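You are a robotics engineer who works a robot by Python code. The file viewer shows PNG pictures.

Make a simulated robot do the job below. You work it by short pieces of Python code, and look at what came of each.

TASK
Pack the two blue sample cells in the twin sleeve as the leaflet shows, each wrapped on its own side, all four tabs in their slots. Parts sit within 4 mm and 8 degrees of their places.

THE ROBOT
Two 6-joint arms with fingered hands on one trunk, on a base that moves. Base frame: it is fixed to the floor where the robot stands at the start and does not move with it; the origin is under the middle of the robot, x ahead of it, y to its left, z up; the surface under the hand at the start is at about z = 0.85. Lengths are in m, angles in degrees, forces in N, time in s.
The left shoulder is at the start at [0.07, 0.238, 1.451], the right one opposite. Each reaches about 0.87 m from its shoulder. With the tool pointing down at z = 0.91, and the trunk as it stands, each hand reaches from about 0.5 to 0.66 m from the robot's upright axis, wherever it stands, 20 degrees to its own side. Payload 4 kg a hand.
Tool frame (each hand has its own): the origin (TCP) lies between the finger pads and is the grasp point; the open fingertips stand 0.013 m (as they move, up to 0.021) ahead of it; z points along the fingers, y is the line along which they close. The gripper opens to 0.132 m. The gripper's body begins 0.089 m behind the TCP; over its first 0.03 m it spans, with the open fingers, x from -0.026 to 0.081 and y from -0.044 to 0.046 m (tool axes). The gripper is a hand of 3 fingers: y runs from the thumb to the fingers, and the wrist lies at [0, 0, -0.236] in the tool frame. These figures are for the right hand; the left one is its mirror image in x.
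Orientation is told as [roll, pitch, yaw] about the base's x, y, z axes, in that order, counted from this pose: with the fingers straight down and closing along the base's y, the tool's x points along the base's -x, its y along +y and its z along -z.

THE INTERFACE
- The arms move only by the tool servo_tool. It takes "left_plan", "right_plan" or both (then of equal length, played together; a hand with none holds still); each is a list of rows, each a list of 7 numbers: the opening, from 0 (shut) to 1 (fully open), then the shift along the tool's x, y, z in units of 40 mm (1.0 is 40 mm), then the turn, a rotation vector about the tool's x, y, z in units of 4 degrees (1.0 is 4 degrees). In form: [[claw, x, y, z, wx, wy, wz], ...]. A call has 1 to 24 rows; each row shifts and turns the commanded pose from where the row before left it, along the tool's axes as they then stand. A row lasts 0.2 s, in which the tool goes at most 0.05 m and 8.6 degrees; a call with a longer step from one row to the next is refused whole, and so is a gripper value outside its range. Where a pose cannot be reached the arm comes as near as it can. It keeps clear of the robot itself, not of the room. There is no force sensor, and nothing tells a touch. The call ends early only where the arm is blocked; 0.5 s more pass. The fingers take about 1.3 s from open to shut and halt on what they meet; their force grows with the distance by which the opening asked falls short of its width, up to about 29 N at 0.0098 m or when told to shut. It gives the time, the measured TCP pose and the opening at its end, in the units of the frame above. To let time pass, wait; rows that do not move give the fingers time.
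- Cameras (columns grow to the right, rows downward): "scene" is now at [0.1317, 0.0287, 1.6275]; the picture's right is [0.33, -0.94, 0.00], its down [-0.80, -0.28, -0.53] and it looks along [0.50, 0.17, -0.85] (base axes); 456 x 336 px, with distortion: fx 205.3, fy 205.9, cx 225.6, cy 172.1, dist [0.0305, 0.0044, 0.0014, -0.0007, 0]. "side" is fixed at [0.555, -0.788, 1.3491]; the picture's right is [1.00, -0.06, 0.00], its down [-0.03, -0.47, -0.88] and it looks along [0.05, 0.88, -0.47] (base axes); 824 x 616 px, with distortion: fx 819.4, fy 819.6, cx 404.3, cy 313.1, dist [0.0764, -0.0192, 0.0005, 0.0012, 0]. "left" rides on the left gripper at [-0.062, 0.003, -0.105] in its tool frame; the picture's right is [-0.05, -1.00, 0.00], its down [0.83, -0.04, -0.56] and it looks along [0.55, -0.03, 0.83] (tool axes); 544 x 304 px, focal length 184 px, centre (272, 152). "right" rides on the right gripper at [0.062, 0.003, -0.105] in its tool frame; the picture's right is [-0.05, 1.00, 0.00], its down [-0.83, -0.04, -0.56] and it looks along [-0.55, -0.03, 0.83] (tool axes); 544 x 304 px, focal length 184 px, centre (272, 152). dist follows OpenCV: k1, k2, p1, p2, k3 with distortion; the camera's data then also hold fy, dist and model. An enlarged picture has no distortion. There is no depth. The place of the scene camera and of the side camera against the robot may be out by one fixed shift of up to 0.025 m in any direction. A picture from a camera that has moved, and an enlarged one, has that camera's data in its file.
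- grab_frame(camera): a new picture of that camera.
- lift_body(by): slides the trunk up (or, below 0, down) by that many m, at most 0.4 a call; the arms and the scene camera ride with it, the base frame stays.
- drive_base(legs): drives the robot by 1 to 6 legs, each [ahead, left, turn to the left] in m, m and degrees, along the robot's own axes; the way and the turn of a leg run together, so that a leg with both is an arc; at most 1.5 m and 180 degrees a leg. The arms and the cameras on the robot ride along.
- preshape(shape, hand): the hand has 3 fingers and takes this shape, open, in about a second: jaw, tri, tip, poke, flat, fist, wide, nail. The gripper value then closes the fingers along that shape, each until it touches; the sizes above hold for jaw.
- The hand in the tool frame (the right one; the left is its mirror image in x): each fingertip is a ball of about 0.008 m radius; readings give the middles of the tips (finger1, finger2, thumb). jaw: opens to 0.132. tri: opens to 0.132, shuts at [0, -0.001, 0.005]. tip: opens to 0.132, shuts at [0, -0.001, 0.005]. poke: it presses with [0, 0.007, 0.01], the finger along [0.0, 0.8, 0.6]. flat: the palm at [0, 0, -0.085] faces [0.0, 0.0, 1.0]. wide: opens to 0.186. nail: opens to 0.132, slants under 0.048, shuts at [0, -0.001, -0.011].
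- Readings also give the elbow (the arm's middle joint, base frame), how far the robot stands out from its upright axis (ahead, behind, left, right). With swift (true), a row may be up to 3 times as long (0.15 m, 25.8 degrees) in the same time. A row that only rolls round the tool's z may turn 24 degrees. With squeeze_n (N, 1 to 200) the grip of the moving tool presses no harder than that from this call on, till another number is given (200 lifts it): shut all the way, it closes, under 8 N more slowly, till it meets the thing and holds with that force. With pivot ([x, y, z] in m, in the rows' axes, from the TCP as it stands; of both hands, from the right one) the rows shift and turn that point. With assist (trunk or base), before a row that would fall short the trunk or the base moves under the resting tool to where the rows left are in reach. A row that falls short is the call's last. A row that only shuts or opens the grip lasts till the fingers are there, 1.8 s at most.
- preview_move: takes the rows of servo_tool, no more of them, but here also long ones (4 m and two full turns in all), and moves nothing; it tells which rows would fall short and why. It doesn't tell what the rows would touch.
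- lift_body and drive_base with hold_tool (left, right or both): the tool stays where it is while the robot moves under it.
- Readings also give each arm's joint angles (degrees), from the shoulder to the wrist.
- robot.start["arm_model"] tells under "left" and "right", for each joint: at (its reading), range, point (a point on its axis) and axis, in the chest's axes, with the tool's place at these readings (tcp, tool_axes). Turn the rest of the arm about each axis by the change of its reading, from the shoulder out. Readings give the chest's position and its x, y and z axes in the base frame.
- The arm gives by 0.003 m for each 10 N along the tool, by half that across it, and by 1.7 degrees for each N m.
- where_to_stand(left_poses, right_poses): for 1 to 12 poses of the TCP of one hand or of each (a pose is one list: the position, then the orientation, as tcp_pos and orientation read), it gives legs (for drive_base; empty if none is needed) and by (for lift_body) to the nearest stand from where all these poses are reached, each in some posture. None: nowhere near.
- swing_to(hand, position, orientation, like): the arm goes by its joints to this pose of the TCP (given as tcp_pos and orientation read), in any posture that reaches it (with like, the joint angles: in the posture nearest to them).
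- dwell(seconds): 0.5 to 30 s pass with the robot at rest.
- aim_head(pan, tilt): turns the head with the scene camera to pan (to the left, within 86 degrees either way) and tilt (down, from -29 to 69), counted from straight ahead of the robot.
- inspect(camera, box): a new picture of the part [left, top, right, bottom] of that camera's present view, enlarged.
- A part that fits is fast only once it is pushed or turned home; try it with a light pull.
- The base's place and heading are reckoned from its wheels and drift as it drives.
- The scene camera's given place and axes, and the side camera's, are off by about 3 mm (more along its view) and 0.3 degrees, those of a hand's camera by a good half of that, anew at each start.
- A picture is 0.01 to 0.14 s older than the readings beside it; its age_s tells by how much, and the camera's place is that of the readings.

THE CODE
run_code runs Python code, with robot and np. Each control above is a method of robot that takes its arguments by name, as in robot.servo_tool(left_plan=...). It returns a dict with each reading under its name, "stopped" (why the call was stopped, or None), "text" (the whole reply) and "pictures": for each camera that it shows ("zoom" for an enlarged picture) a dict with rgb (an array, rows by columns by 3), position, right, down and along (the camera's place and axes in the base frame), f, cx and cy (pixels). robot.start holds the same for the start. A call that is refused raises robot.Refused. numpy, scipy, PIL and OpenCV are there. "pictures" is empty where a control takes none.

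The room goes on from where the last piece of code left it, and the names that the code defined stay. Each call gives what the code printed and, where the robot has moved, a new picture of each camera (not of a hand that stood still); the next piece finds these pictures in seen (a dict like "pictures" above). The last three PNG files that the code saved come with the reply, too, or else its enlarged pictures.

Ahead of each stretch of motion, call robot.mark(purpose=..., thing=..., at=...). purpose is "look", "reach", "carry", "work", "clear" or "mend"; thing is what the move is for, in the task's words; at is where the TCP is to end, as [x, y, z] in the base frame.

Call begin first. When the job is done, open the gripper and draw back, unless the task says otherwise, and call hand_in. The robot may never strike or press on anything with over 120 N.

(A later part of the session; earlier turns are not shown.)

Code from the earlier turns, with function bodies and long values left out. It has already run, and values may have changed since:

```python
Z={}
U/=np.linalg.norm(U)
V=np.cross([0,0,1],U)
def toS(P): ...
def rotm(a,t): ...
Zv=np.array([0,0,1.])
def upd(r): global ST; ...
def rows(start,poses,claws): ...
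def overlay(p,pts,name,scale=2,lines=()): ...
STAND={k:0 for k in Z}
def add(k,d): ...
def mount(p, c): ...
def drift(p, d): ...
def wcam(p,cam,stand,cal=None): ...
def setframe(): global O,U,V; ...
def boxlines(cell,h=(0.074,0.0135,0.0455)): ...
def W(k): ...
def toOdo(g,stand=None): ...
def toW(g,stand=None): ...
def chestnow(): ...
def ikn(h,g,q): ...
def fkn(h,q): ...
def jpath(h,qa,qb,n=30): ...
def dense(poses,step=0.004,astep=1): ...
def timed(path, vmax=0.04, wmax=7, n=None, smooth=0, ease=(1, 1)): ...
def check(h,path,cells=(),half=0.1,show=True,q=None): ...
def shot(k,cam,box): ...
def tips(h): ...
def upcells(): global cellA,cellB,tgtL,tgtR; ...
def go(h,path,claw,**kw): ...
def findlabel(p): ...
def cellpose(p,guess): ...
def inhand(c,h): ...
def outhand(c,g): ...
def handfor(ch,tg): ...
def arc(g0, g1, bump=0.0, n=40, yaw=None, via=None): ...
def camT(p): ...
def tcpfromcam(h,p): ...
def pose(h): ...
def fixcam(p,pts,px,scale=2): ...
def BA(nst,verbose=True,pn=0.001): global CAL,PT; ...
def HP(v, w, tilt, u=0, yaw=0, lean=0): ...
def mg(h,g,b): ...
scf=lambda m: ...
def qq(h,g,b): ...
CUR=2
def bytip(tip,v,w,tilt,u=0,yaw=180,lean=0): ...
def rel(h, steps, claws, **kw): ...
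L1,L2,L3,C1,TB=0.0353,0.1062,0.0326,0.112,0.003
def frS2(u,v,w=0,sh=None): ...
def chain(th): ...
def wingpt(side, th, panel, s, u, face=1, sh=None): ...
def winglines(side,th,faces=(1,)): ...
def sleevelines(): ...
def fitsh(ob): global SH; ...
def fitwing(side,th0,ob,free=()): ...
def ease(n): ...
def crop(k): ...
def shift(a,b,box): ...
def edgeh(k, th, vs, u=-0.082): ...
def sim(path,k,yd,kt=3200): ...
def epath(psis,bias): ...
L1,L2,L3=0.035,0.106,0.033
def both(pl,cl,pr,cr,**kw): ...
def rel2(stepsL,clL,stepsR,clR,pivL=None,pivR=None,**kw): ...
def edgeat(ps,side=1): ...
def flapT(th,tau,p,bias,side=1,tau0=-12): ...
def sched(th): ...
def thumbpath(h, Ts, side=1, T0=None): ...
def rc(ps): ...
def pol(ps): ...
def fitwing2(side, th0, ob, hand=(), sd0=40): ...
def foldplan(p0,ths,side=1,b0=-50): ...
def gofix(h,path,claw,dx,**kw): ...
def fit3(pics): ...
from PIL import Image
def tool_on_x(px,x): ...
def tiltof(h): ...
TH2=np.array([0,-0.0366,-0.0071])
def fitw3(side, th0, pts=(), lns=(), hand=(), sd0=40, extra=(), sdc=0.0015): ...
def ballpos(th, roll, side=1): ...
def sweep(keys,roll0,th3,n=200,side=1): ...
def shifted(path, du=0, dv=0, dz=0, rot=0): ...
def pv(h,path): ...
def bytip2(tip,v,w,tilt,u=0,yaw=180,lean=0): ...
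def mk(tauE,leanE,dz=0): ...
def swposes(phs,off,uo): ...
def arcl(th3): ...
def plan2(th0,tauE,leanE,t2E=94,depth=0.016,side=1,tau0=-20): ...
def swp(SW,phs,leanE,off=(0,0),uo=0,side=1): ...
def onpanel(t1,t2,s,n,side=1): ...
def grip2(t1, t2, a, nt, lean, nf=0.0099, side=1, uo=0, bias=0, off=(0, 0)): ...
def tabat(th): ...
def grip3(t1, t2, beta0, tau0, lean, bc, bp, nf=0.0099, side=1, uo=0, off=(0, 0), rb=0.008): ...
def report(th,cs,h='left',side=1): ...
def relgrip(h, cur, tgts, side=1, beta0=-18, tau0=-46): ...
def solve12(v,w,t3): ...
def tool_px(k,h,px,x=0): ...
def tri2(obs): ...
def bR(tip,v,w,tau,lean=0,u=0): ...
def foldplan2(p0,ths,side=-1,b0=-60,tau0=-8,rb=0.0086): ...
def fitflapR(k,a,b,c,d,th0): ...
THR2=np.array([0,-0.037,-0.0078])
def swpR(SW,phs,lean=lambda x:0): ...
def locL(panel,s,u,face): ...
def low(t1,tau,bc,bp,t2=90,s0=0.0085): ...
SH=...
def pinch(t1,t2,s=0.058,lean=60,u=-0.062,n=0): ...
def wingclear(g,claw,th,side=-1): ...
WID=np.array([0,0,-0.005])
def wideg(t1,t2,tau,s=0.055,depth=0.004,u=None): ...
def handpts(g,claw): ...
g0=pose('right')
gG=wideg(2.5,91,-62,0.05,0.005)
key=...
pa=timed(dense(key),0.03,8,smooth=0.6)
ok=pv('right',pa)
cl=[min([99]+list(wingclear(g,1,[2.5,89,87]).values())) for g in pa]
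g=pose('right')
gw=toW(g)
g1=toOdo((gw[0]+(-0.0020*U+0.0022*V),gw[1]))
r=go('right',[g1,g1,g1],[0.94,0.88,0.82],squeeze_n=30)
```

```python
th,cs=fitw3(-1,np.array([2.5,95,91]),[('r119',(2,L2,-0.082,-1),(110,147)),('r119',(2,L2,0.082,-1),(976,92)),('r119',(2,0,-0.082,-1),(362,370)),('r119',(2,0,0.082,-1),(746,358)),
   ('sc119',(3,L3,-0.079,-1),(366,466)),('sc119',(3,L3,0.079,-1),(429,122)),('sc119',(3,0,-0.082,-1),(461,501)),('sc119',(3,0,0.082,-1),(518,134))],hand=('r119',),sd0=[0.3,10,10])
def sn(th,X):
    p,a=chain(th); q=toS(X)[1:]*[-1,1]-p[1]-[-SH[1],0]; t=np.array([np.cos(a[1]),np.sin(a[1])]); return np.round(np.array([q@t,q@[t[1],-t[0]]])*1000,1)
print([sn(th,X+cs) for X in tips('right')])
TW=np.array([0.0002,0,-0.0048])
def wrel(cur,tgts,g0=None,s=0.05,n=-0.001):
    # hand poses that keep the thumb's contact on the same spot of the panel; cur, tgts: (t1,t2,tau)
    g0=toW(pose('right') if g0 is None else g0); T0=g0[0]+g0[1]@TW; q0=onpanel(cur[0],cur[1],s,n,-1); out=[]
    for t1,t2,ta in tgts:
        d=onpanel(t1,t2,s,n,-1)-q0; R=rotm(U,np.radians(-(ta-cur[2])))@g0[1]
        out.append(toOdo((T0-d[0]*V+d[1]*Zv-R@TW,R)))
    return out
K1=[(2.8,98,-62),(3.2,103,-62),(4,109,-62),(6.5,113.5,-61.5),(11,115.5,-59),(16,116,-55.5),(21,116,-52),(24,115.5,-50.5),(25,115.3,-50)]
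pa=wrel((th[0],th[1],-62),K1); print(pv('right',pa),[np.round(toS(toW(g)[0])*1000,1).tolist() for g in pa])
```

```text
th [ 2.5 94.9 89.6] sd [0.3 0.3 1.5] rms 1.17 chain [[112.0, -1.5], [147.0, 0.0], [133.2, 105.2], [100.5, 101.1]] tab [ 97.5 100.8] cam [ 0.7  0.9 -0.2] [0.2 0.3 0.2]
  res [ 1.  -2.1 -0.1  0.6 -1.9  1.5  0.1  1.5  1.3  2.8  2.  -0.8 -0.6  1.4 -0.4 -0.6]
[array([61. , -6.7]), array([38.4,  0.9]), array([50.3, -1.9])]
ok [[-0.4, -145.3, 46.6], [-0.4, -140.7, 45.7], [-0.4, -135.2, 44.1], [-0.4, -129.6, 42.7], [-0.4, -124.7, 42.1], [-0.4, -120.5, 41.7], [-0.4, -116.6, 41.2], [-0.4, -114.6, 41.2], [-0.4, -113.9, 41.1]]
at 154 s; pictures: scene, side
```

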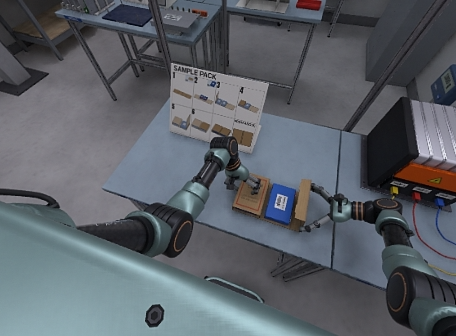

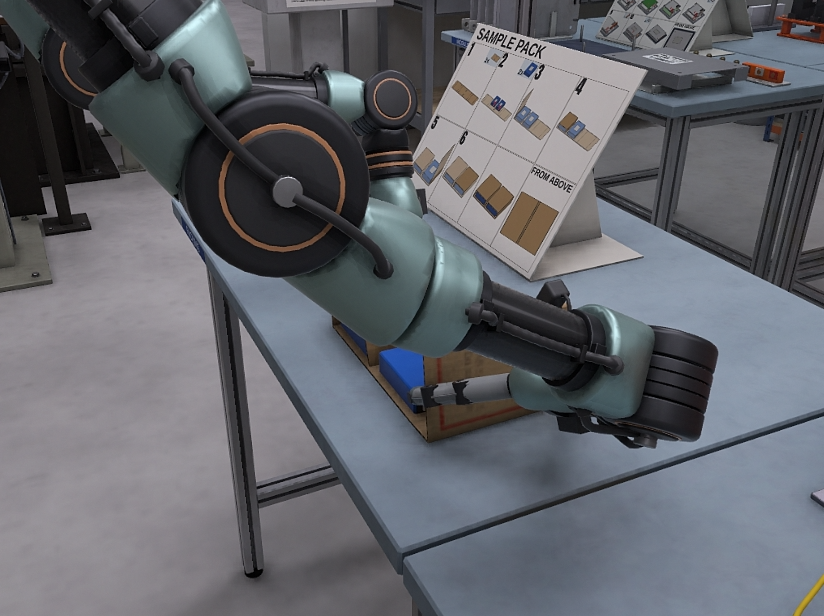

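```python
robot.mark(purpose='work',thing='fold right wing over its cell',at=[float(x) for x in pa[-1][0]])
r=go('right',pa,0.82); print(r['right_fingertips'])
def lookR(n,th,sbox=(325,290,545,455),cbox=(245,165,330,240)):
    shot('side%d'%n,'side',list(sbox)); overlay(W('side%d'%n),tips('right'),'s.png',1.3,winglines(-1,th,(-1,)))
    shot('sc%d'%n,'scene',list(cbox)); overlay(W('sc%d'%n),tips('right'),'b.png',2,winglines(-1,th,(-1,)))
    Z['r%d'%n]=robot.grab_frame(camera='right')['pictures']['right']; STAND['r%d'%n]=CUR; overlay(W('r%d'%n),tips('right'),'o.png',2,winglines(-1,th,(-1,)))
lookR(120,[25,115.3,90])
```

```text
right t 156.6 S [  -0.7 -113.4   40. ] err [-0.3  0.5 -1.1] [ 0.3 -0.4 -0.4] w 0.159 q [ 19.   6.  55.  57. -82. -14.]
  tips [[86.4, -110.2, 52.1], [87.3, -126.0, 34.7], [-88.0, -117.3, 42.3]]
[[0.0115, 0.087, -0.0035], [-0.012, 0.0879, -0.0044], [-0.0001, -0.0874, -0.0033]]
at 157 s; pictures: scene, right, side, s.png, b.png, o.png
```

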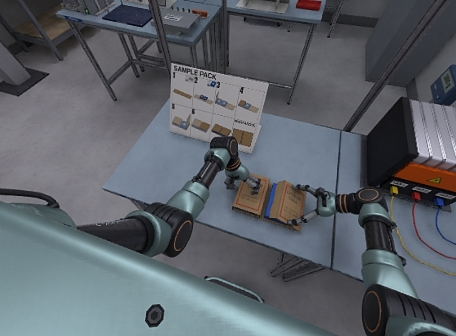

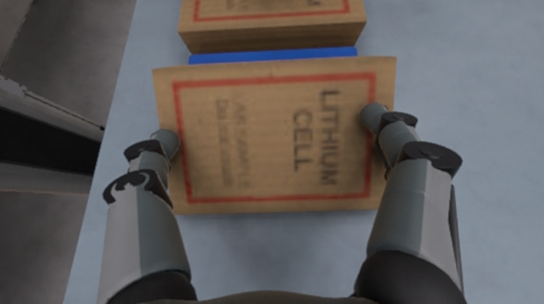

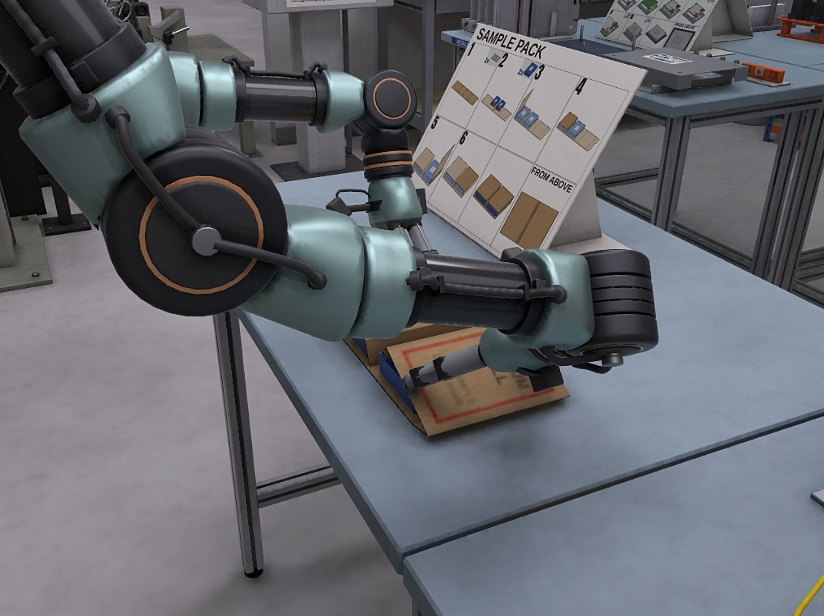

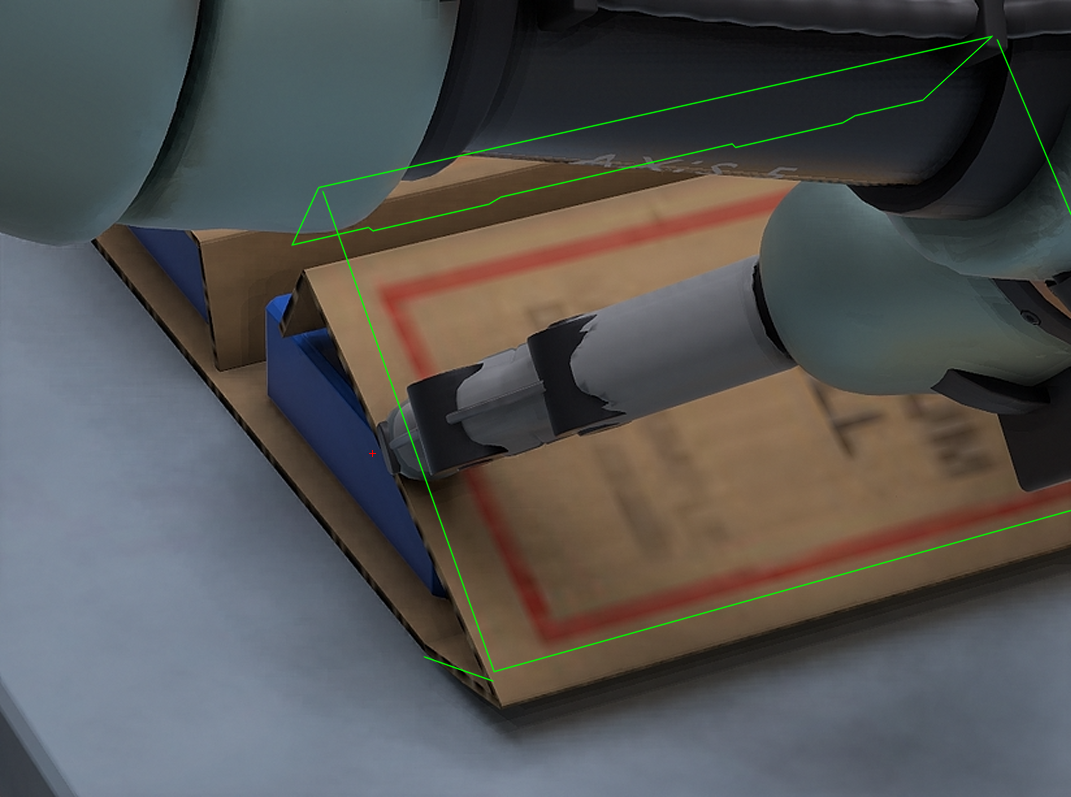

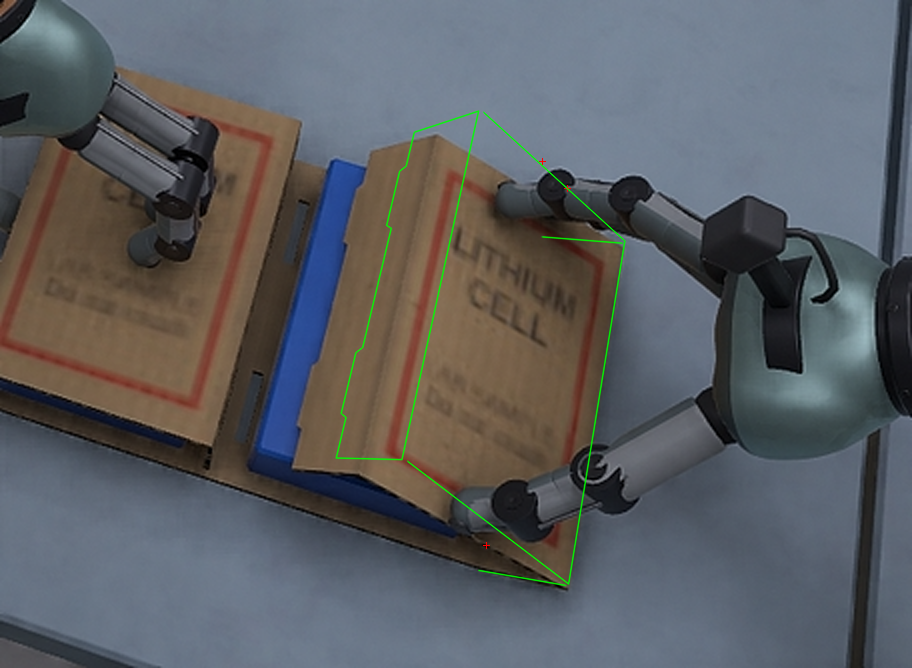

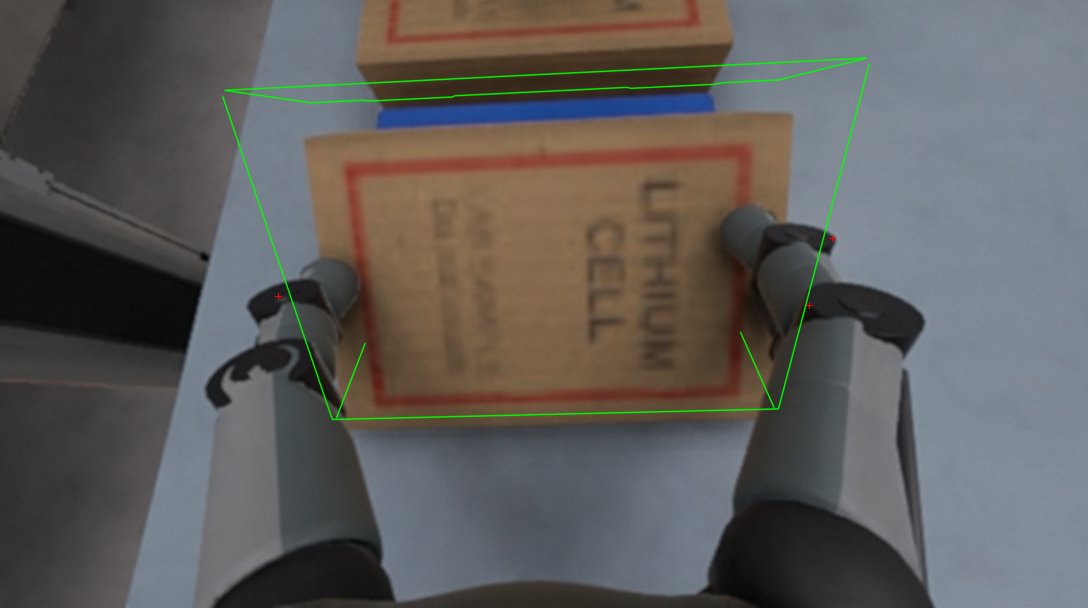

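```python
r=robot.grab_frame(camera='right'); print([k for k in r if k!='pictures']); print(r['text'][:1500])
th,cs=fitw3(-1,np.array([15,135,90]),[('r120',(2,L2,-0.082,-1),(304,139)),('r120',(2,L2,0.082,-1),(794,114)),
   ('sc120',(3,L3,-0.079,-1),(293,467)),('sc120',(3,L3,0.079,-1),(369,151)),('sc120',(3,0,-0.082,-1),(364,472)),('sc120',(3,0,0.082,-1),(437,134)),('sc120',(2,0,-0.082,-1),(567,587)),
   ('side120',(2,0,-0.082,-1),(502,705)),('side120',(2,L2,-0.082,-1),(305,270)),('side120',(3,L3,-0.079,-1),(279,333))],hand=('r120',),sd0=[20,20,10])
shot('side121','side',[385,385,455,450]); overlay(W('side121'),[],'s.png',1.3,winglines(-1,th,(-1,1))+[(frS2(-0.082,0.112,w),frS2(-0.082,-0.112,w)) for w in(0,-0.003)])
Image.fromarray(Z['side121']['rgb']).save('b.png')
```

```text
['stopped', 'text', 'taken']
taken
th [ 14.  139.2  77.5] sd [0.4 0.3 0.6] rms 2.25 chain [[112.0, -1.5], [146.0, 7.0], [51.3, 54.7], [30.4, 29.1]] tab [28.5 26.8] cam [-0.9  0.3  1.7] [0.4 0.5 0.5]
  res [-0.3 -0.9  0.1  0.7  3.3  3.5  5.6  2.5 -3.   1.3  0.8  0.3  1.3  1.9 -2.6 -1.8 -1.9  4.  -3.4 -3.4]
at 157 s; pictures: s.png, b.png
```

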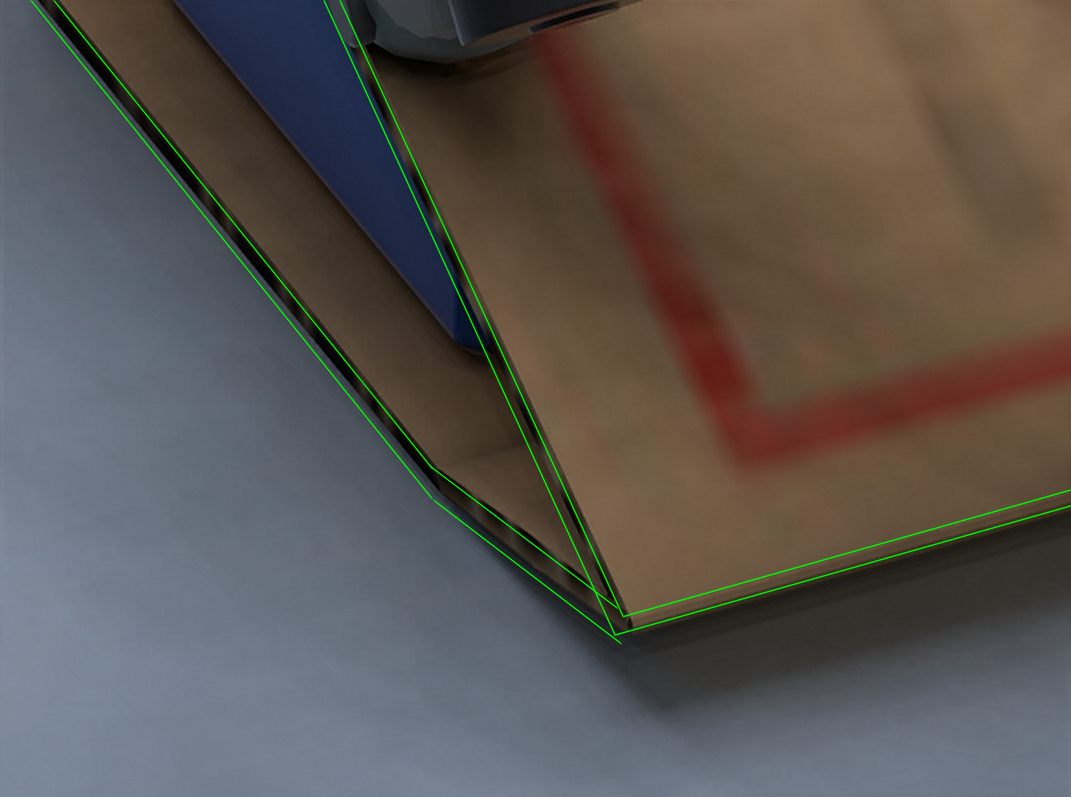

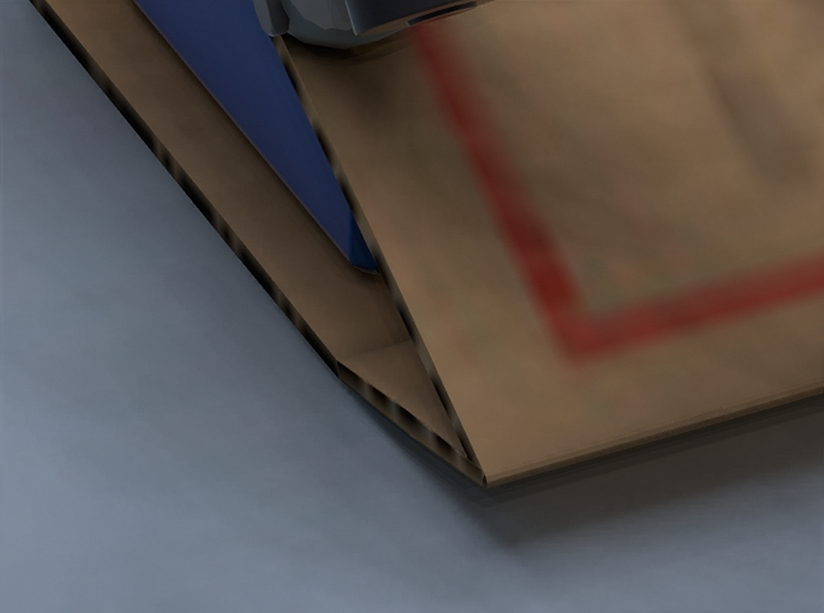

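```python
g0=pose('right')
key=[g0,bytip2(WID,-0.150,0.056,50,0,-84,0),bytip2(WID,-0.178,0.060,49,0,-52,0),bytip2(WID,-0.186,0.058,47,0,-18,0),bR(THR2,0.204,0.026,-45)]
pa=timed(dense(key),0.03,8,smooth=0.6); n=len(pa)
cl=np.interp(np.arange(n),[0,3,n-3,n],[1,1,0.42,0.42])
print(n,pv('right',pa))
for g,c in zip(pa,cl):
    P,R=toW(g); hw=0.008+0.066*c
    print(np.round(toS(P)*1000),round(c,2),[sn([8,98,85],P+R@x).tolist() for x in([0.012,hw,0.003],[-0.012,hw,0.003],[0,-hw,0.003])],np.round(toS(P+R@[0,-hw,0.003])[2]*1000))
robot.mark(purpose='mend',thing='right wing, regrip behind its wall',at=[float(x) for x in pa[-1][0]])
r=upd(robot.preshape(shape='nail',hand='right')); print(r['right_fingertips'])
r=go('right',pa,cl); print(r['right_fingertips'])
lookR(122,[8,98,85])
```

```text
14 ok
[  -1. -124.   45.] 1.0 [[61.9, -31.5], [39.9, -21.8], [45.9, -24.4]] 41.0
[  -0. -142.   51.] 1.0 [[67.6, -15.5], [45.8, -5.8], [42.3, -4.2]] 43.0
[   0. -152.   54.] 1.0 [[75.2, -7.9], [53.9, 1.7], [33.9, 10.8]] 39.0
[   0. -159.   55.] 1.0 [[82.3, -5.0], [61.9, 4.3], [24.4, 21.5]] 33.0
[   0. -166.   56.] 0.93 [[86.8, -1.0], [67.6, 7.8], [17.4, 31.1]] 29.0
[   0. -172.   56.] 0.86 [[89.5, 3.5], [71.9, 11.7], [12.0, 39.6]] 26.0
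[   0. -176.   56.] 0.78 [[90.4, 5.5], [74.7, 12.9], [8.2, 44.5]] 24.0
[   0. -177.   56.] 0.71 [[89.6, 6.6], [76.1, 13.1], [5.9, 47.2]] 22.0
[   0. -179.   55.] 0.64 [[87.4, 8.4], [76.2, 13.8], [5.0, 49.1]] 22.0
[   0. -181.   55.] 0.56 [[83.8, 11.0], [75.2, 15.2], [5.3, 50.4]] 22.0
[   0. -181.   53.] 0.49 [[78.6, 11.8], [72.8, 14.8], [6.4, 49.0]] 23.0
[   0. -177.   50.] 0.42 [[71.8, 9.2], [68.7, 10.8], [7.9, 43.3]] 23.0
[   0. -174.   48.] 0.42 [[69.3, 5.5], [68.3, 6.0], [6.2, 40.0]] 20.0
[   0. -172.   47.] 0.42 [[68.0, 3.8], [68.0, 3.8], [5.5, 38.5]] 19.0
[[0.0118, 0.0737, 0.0061], [-0.0122, 0.0778, 0.0032], [0.0007, -0.0752, 0.0041]]
right t 161.2 S [  -1.9 -167.8   43.7] err [-1.8  4.6 -2.9] [0.2 0.5 0.2] w 0.0557 q [  20.   11.   57.   56.  -86. -103.]
  tips [[-13.7, -147.8, 72.1], [9.8, -147.9, 71.6], [-2.3, -196.2, 22.0]]
[[0.012, 0.0342, -0.0057], [-0.0115, 0.0338, -0.0056], [0.0003, -0.0355, -0.0049]]
at 161 s; pictures: scene, right, side, s.png, b.png, o.png
```

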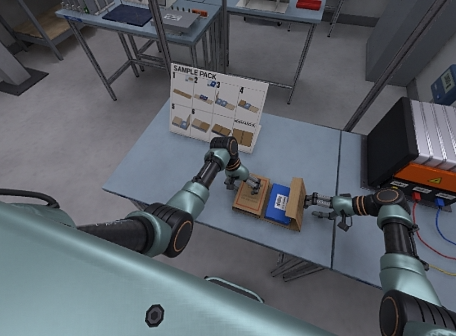

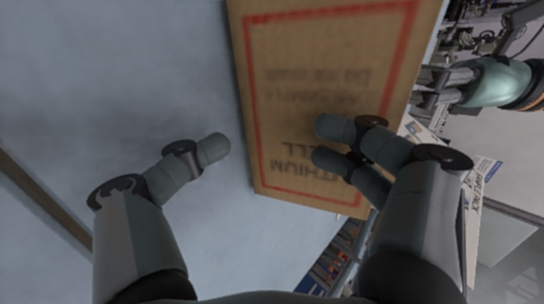

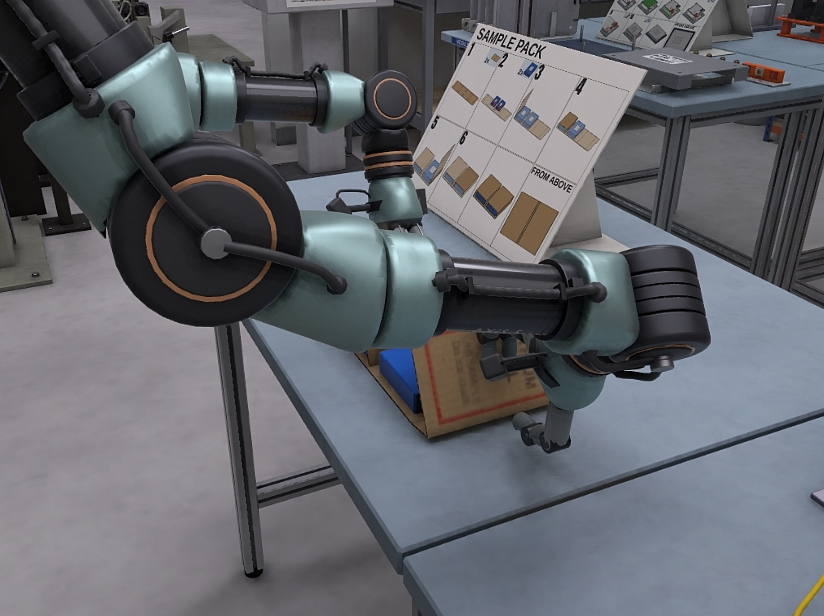

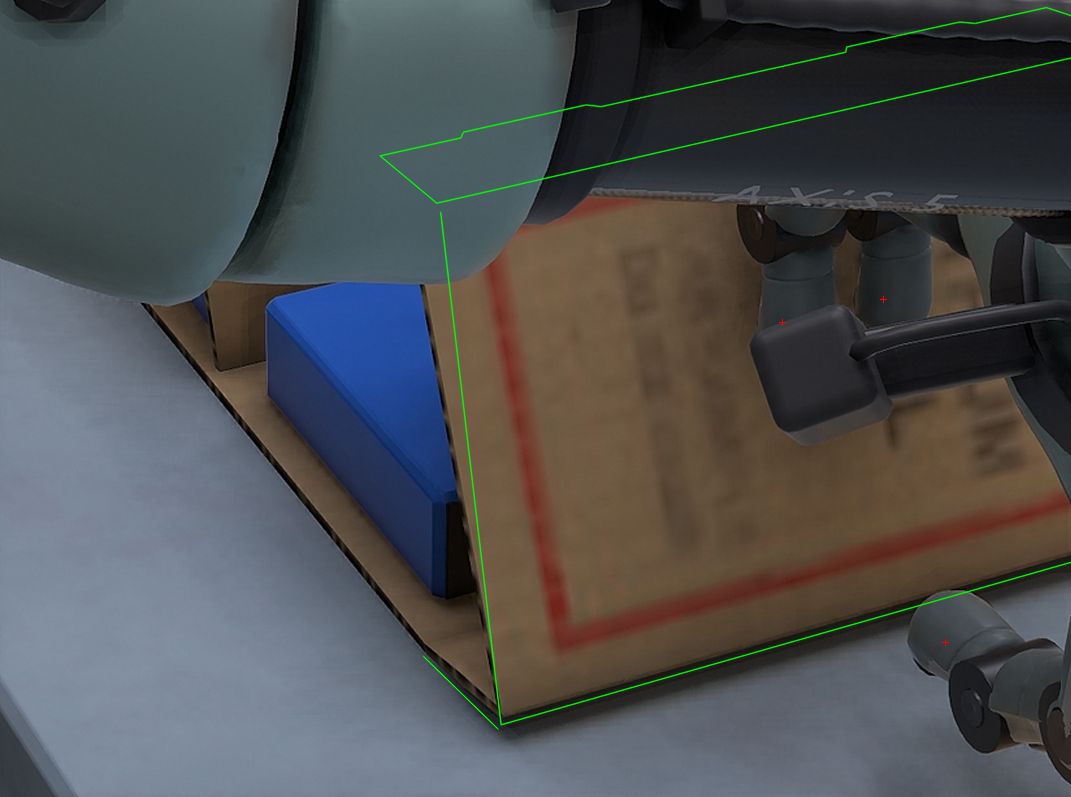

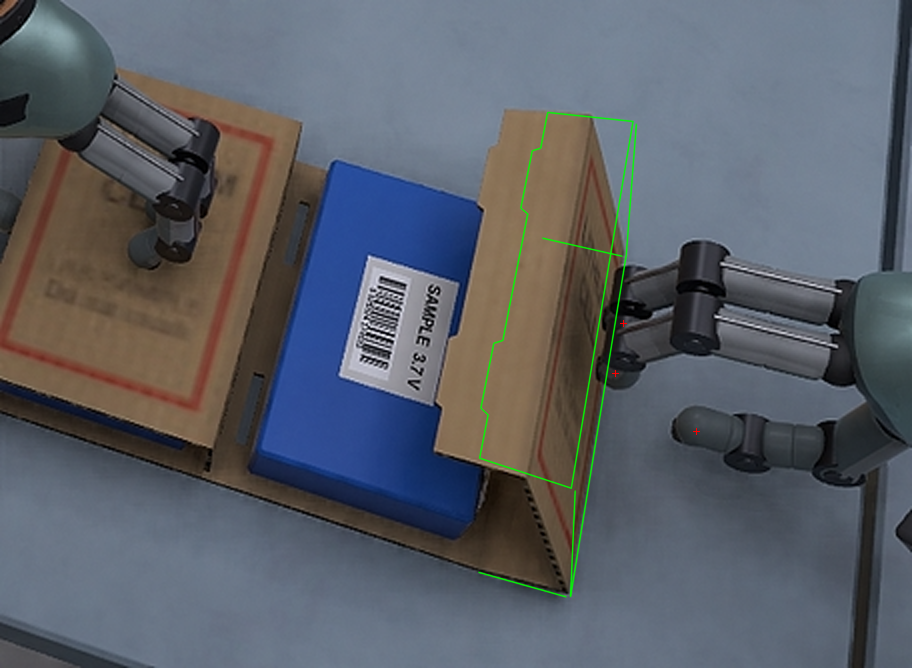

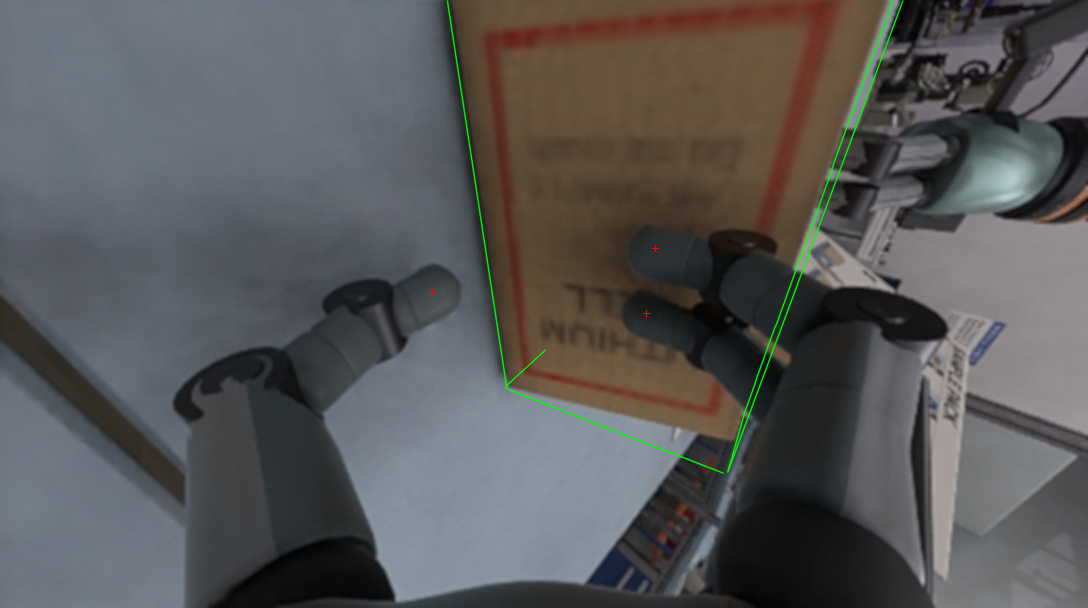

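```python
th,cs=fitw3(-1,np.array([10,104,85]),[('r122',(2,0,0.082,-1),(505,386)),
   ('sc122',(3,L3,-0.079,-1),(434,452)),('sc122',(3,L3,0.079,-1),(504,110)),('sc122',(3,0,-0.082,-1),(524,473)),('sc122',(3,0,0.082,-1),(591,115)),('sc122',(2,0,-0.082,-1),(569,596)),
   ('side122',(2,0,-0.082,-1),(500,718))],hand=('r122',),sd0=[20,20,10])
cellL=lambda side:[(frS2(a[0],side*a[1],a[2]),frS2(b[0],side*b[1],b[2])) for a,b in[((-.074,.0134,0),(-.074,.1044,0)),((-.074,.0134,0),(-.074,.0134,.027)),((-.074,.1044,0),(-.074,.1044,.027)),((-.074,.0134,.027),(.074,.0134,.027)),((.074,.0134,.027),(.074,.1044,.027))]]
slotL=lambda side:[(frS2(su*a[0],side*a[1]),frS2(su*b[0],side*b[1])) for su in(-1,1) for a,b in[((.028,.0033),(.062,.0033)),((.028,.0083),(.062,.0083)),((.028,.0033),(.028,.0083)),((.062,.0033),(.062,.0083))]]
shot('side123','side',[355,335,450,445]); overlay(W('side123'),[],'s.png',1.3,winglines(-1,th,(-1,))+cellL(-1)+[(frS2(-0.082,0.112,w),frS2(-0.082,-0.112,w)) for w in(0,)])
shot('sc123','scene',[255,175,310,235]); overlay(W('sc123'),[],'b.png',2,winglines(-1,th,(-1,))+cellL(-1)+slotL(-1))
print([sn(th,X) for X in tips('right')])
for t1,t2 in[(12,125),(14,122),(17,120),(21.4,118.6)]:
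    for b0,t0 in[(-18,-46),(-5,-42)]:
        g,ta,T=grip3(t1,t2,b0,t0,0,0,0,side=-1); print(t1,t2,b0,round(ta,1),np.round(T*1000,1))
```

```text
th [ 10.4 104.7  80.6] sd [0.5 0.5 1.6] rms 0.93 chain [[112.0, -1.5], [146.4, 4.8], [101.4, 100.8], [69.7, 91.8]] tab [66.8 91. ] cam [1.4 0.5 2. ] [1.  1.1 1.1]
  res [ 0.7  0.6 -0.3 -0.3  1.   0.3 -0.3  3.4 -0.8  0.5  1.4 -0.5  0.4 -0.5]
[array([66. , 17.7]), array([65.5, 17.6]), array([ 0.1, 40.3])]
12 125 -18 -50.0 [167.3   1.3]
12 125 -5 -49.0 [167.7   2.6]
14 122 -18 -51.0 [167.    2.4]
14 122 -5 -50.0 [167.4   3.7]
17 120 -18 -49.9 [166.7   4.3]
17 120 -5 -48.9 [167.1   5.6]
21.4 118.6 -18 -46.9 [166.    7.3]
21.4 118.6 -5 -45.9 [166.4   8.6]
at 161 s; pictures: s.png, b.png
```

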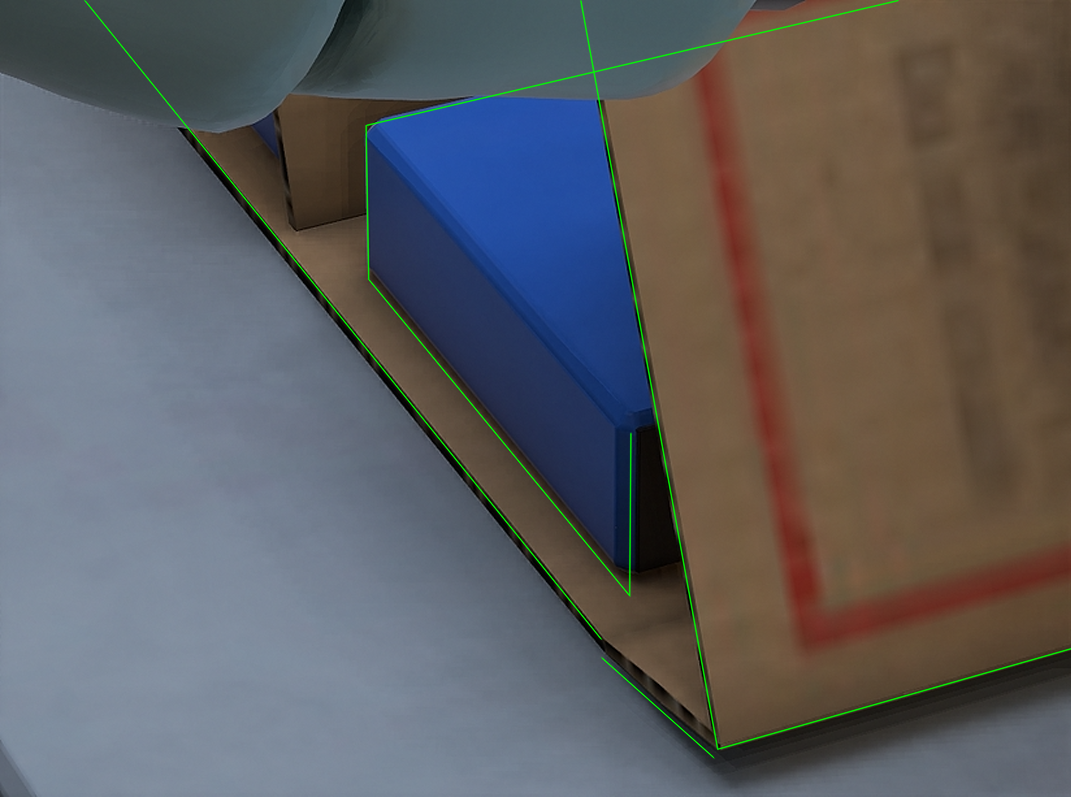

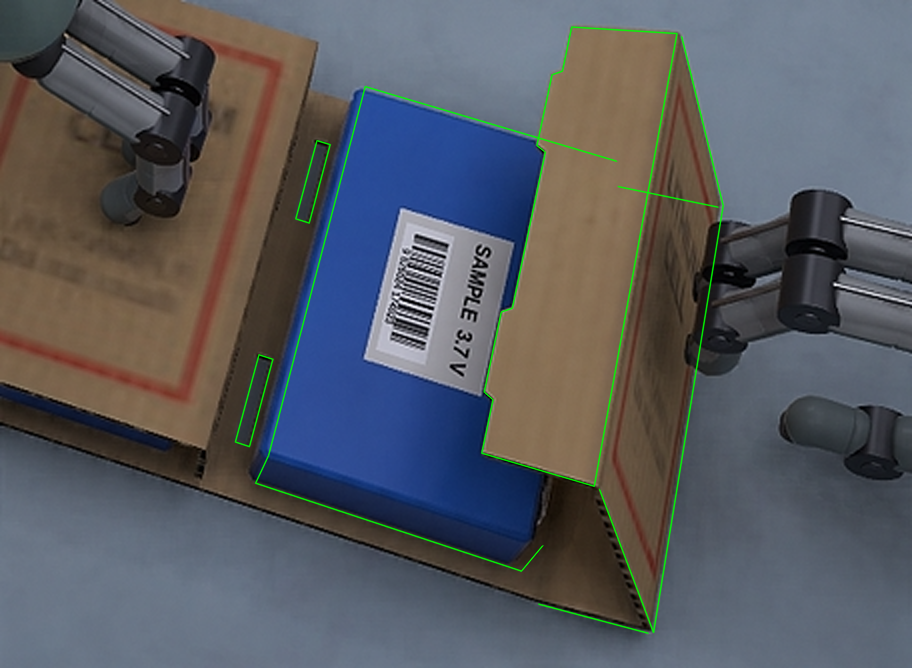

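```python
g0=pose('right')
gD=bR(TH2,0.1712,0.0086,-44.5)
pa=timed(dense([g0,bR(TH2,0.186,0.0135,-45),gD]),0.008,8,smooth=0.6); print(len(pa),pv('right',pa))
robot.mark(purpose='reach',thing='right wing, thumb behind its wall',at=[float(x) for x in gD[0]])
r=go('right',pa,0.42); print(r['right_fingertips'])
def lookR2(n,th):
    shot('side%d'%n,'side',[385,350,535,460]); overlay(W('side%d'%n),tips('right'),'s.png',1.3,winglines(-1,th,(-1,)))
    shot('sc%d'%n,'scene',[255,175,310,235]); overlay(W('sc%d'%n),tips('right'),'b.png',2,winglines(-1,th,(-1,))+slotL(-1))
    Z['r%d'%n]=robot.grab_frame(camera='right')['pictures']['right']; STAND['r%d'%n]=CUR; overlay(W('r%d'%n),tips('right'),'o.png',2,winglines(-1,th,(-1,)))
lookR2(124,[19,121,80.6])
```

```text
6 ok
right t 162.9 S [  -0.7 -141.9   30.2] err [-0.7 -1.7  1. ] [0.1 0.1 0.1] w 0.0553 q [  20.    8.   55.   52.  -83. -104.]
  tips [[-12.6, -120.2, 59.3], [11.9, -121.1, 58.9], [-1.0, -172.9, 9.0]]
[[0.012, 0.0359, -0.0055], [-0.0125, 0.035, -0.0059], [0.0003, -0.037, -0.0067]]
at 163 s; pictures: scene, right, side, s.png, b.png, o.png
```

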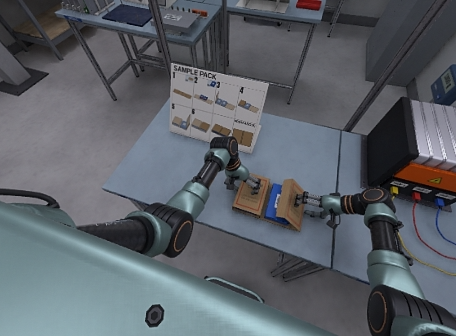

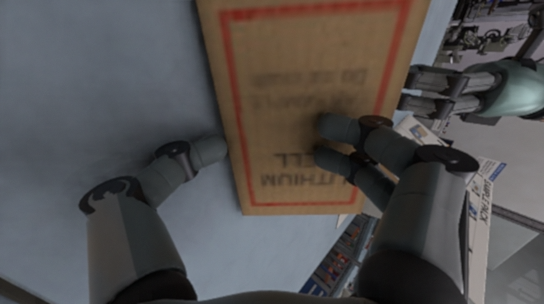

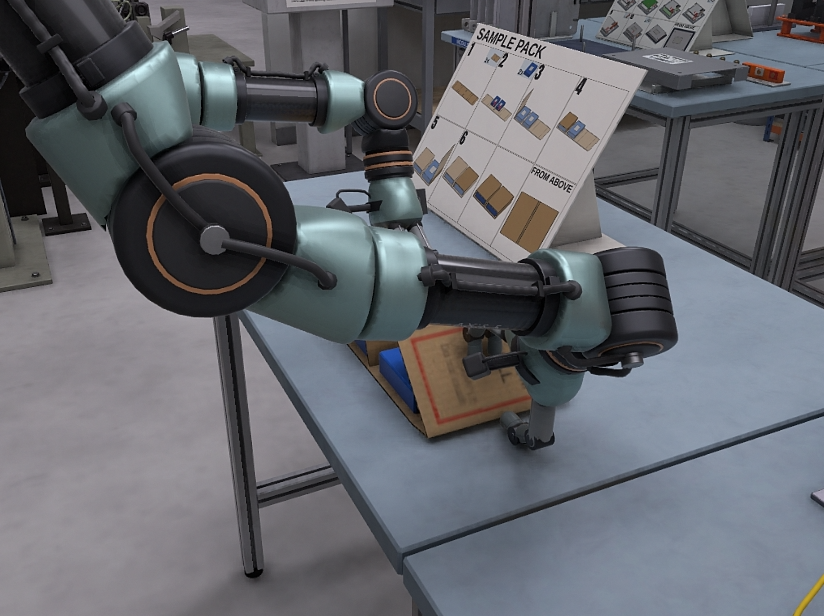

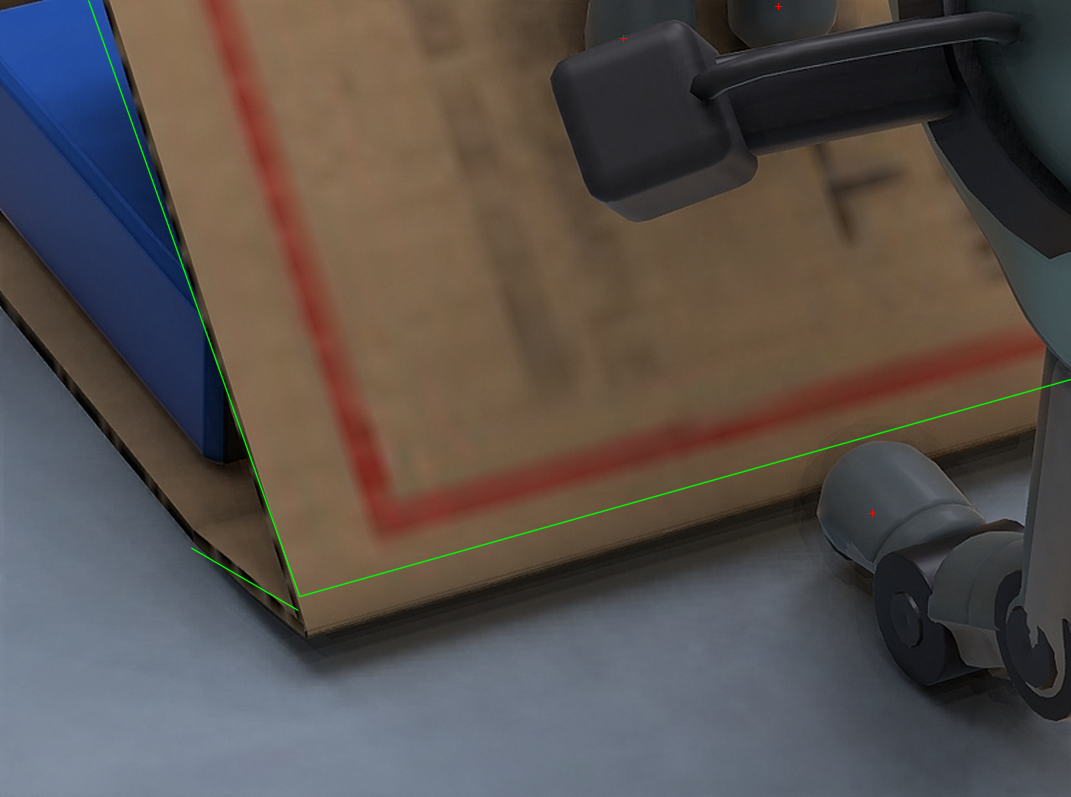

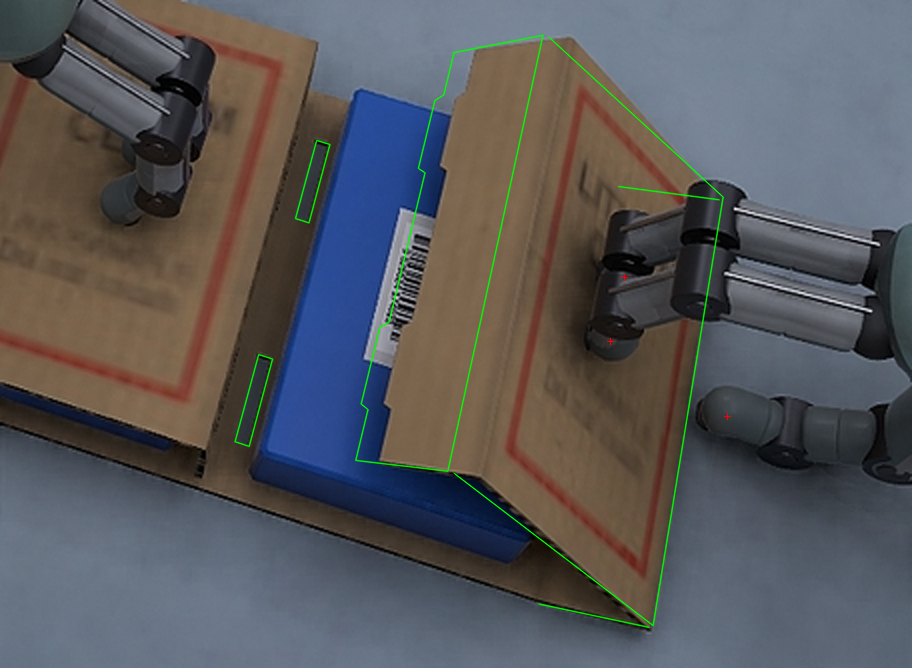

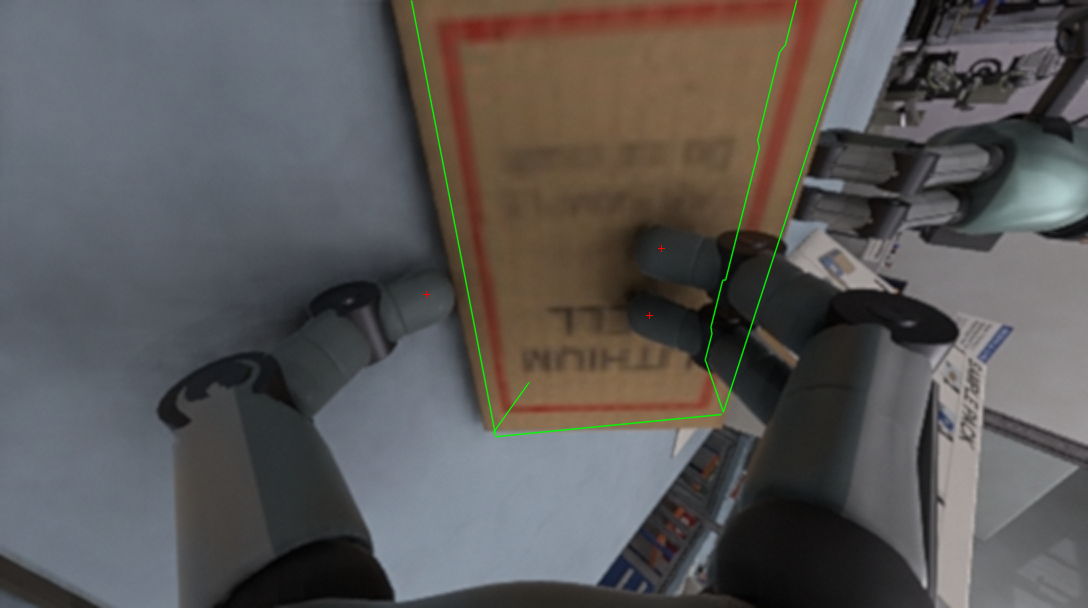

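```python
def arcT(t1,bc,bp,d=(0.0086,-0.0003)):
    a=np.radians(t1); t=np.array([np.cos(a),np.sin(a)]); n=np.array([t[1],-t[0]])
    return np.array([C1-SH[1],-0.0015])+L1*t+d-bc*t-bp*n
K=[(0.1698,0.0074,-42),(0.1668,0.0064,-39.6),(0.1643,0.0062,-39)]+[(*arcT(t1,bc,bp),ta) for t1,bc,bp,ta in[(13,.0047,.0022,-39.3),(16,.0047,.003,-40.3),(20,.0046,.003,-41.5),(24,.0044,.003,-42.5),(28,.0042,.003,-43),(30,.004,.003,-43)]]
print(np.round(np.array(K)*[1000,1000,1],1))
pa=[bR(TH2,v,w,ta) for v,w,ta in K]; ok=pv('right',pa); print(ok)
if ok=='ok':
    robot.mark(purpose='work',thing='fold right wing over its cell',at=[float(x) for x in pa[-1][0]])
    r=go('right',pa,0.42); print(r['right_fingertips'],r['left_fingertips'],np.round(toS(tips('left'))*1000,1))
    lookR2(125,[29,116,80.6])
```

```text
[[169.8   7.4 -42. ]
 [166.8   6.4 -39.6]
 [164.3   6.2 -39. ]
 [163.    7.2 -39.3]
 [162.2   9.4 -40.3]
 [161.5  11.4 -41.5]
 [160.7  13.4 -42.5]
 [159.7  15.3 -43. ]
 [159.3  16.3 -43. ]]
ok
right t 165.2 S [   0.5 -132.9   33.8] err [ 0.4 -5.2 -2.2] [-0.8  0.1 -0.2] w 0.0559 q [  18.    6.   60.   48.  -83. -100.]
  tips [[-11.4, -109.9, 62.0], [12.9, -109.2, 61.9], [-0.1, -166.0, 10.8]]
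[[0.012, 0.0359, -0.0055], [-0.0123, 0.0365, -0.0049], [0.0004, -0.04, -0.0052]] [[-0.0125, 0.035, -0.0057], [0.0119, 0.0358, -0.0061], [-0.0006, -0.0357, -0.0079]] [[ -9.9  43.1  44.9]
 [ 14.5  41.9  44.2]
 [  2.2 108.4  17.9]]
at 166 s; pictures: scene, right, side, s.png, b.png, o.png
```

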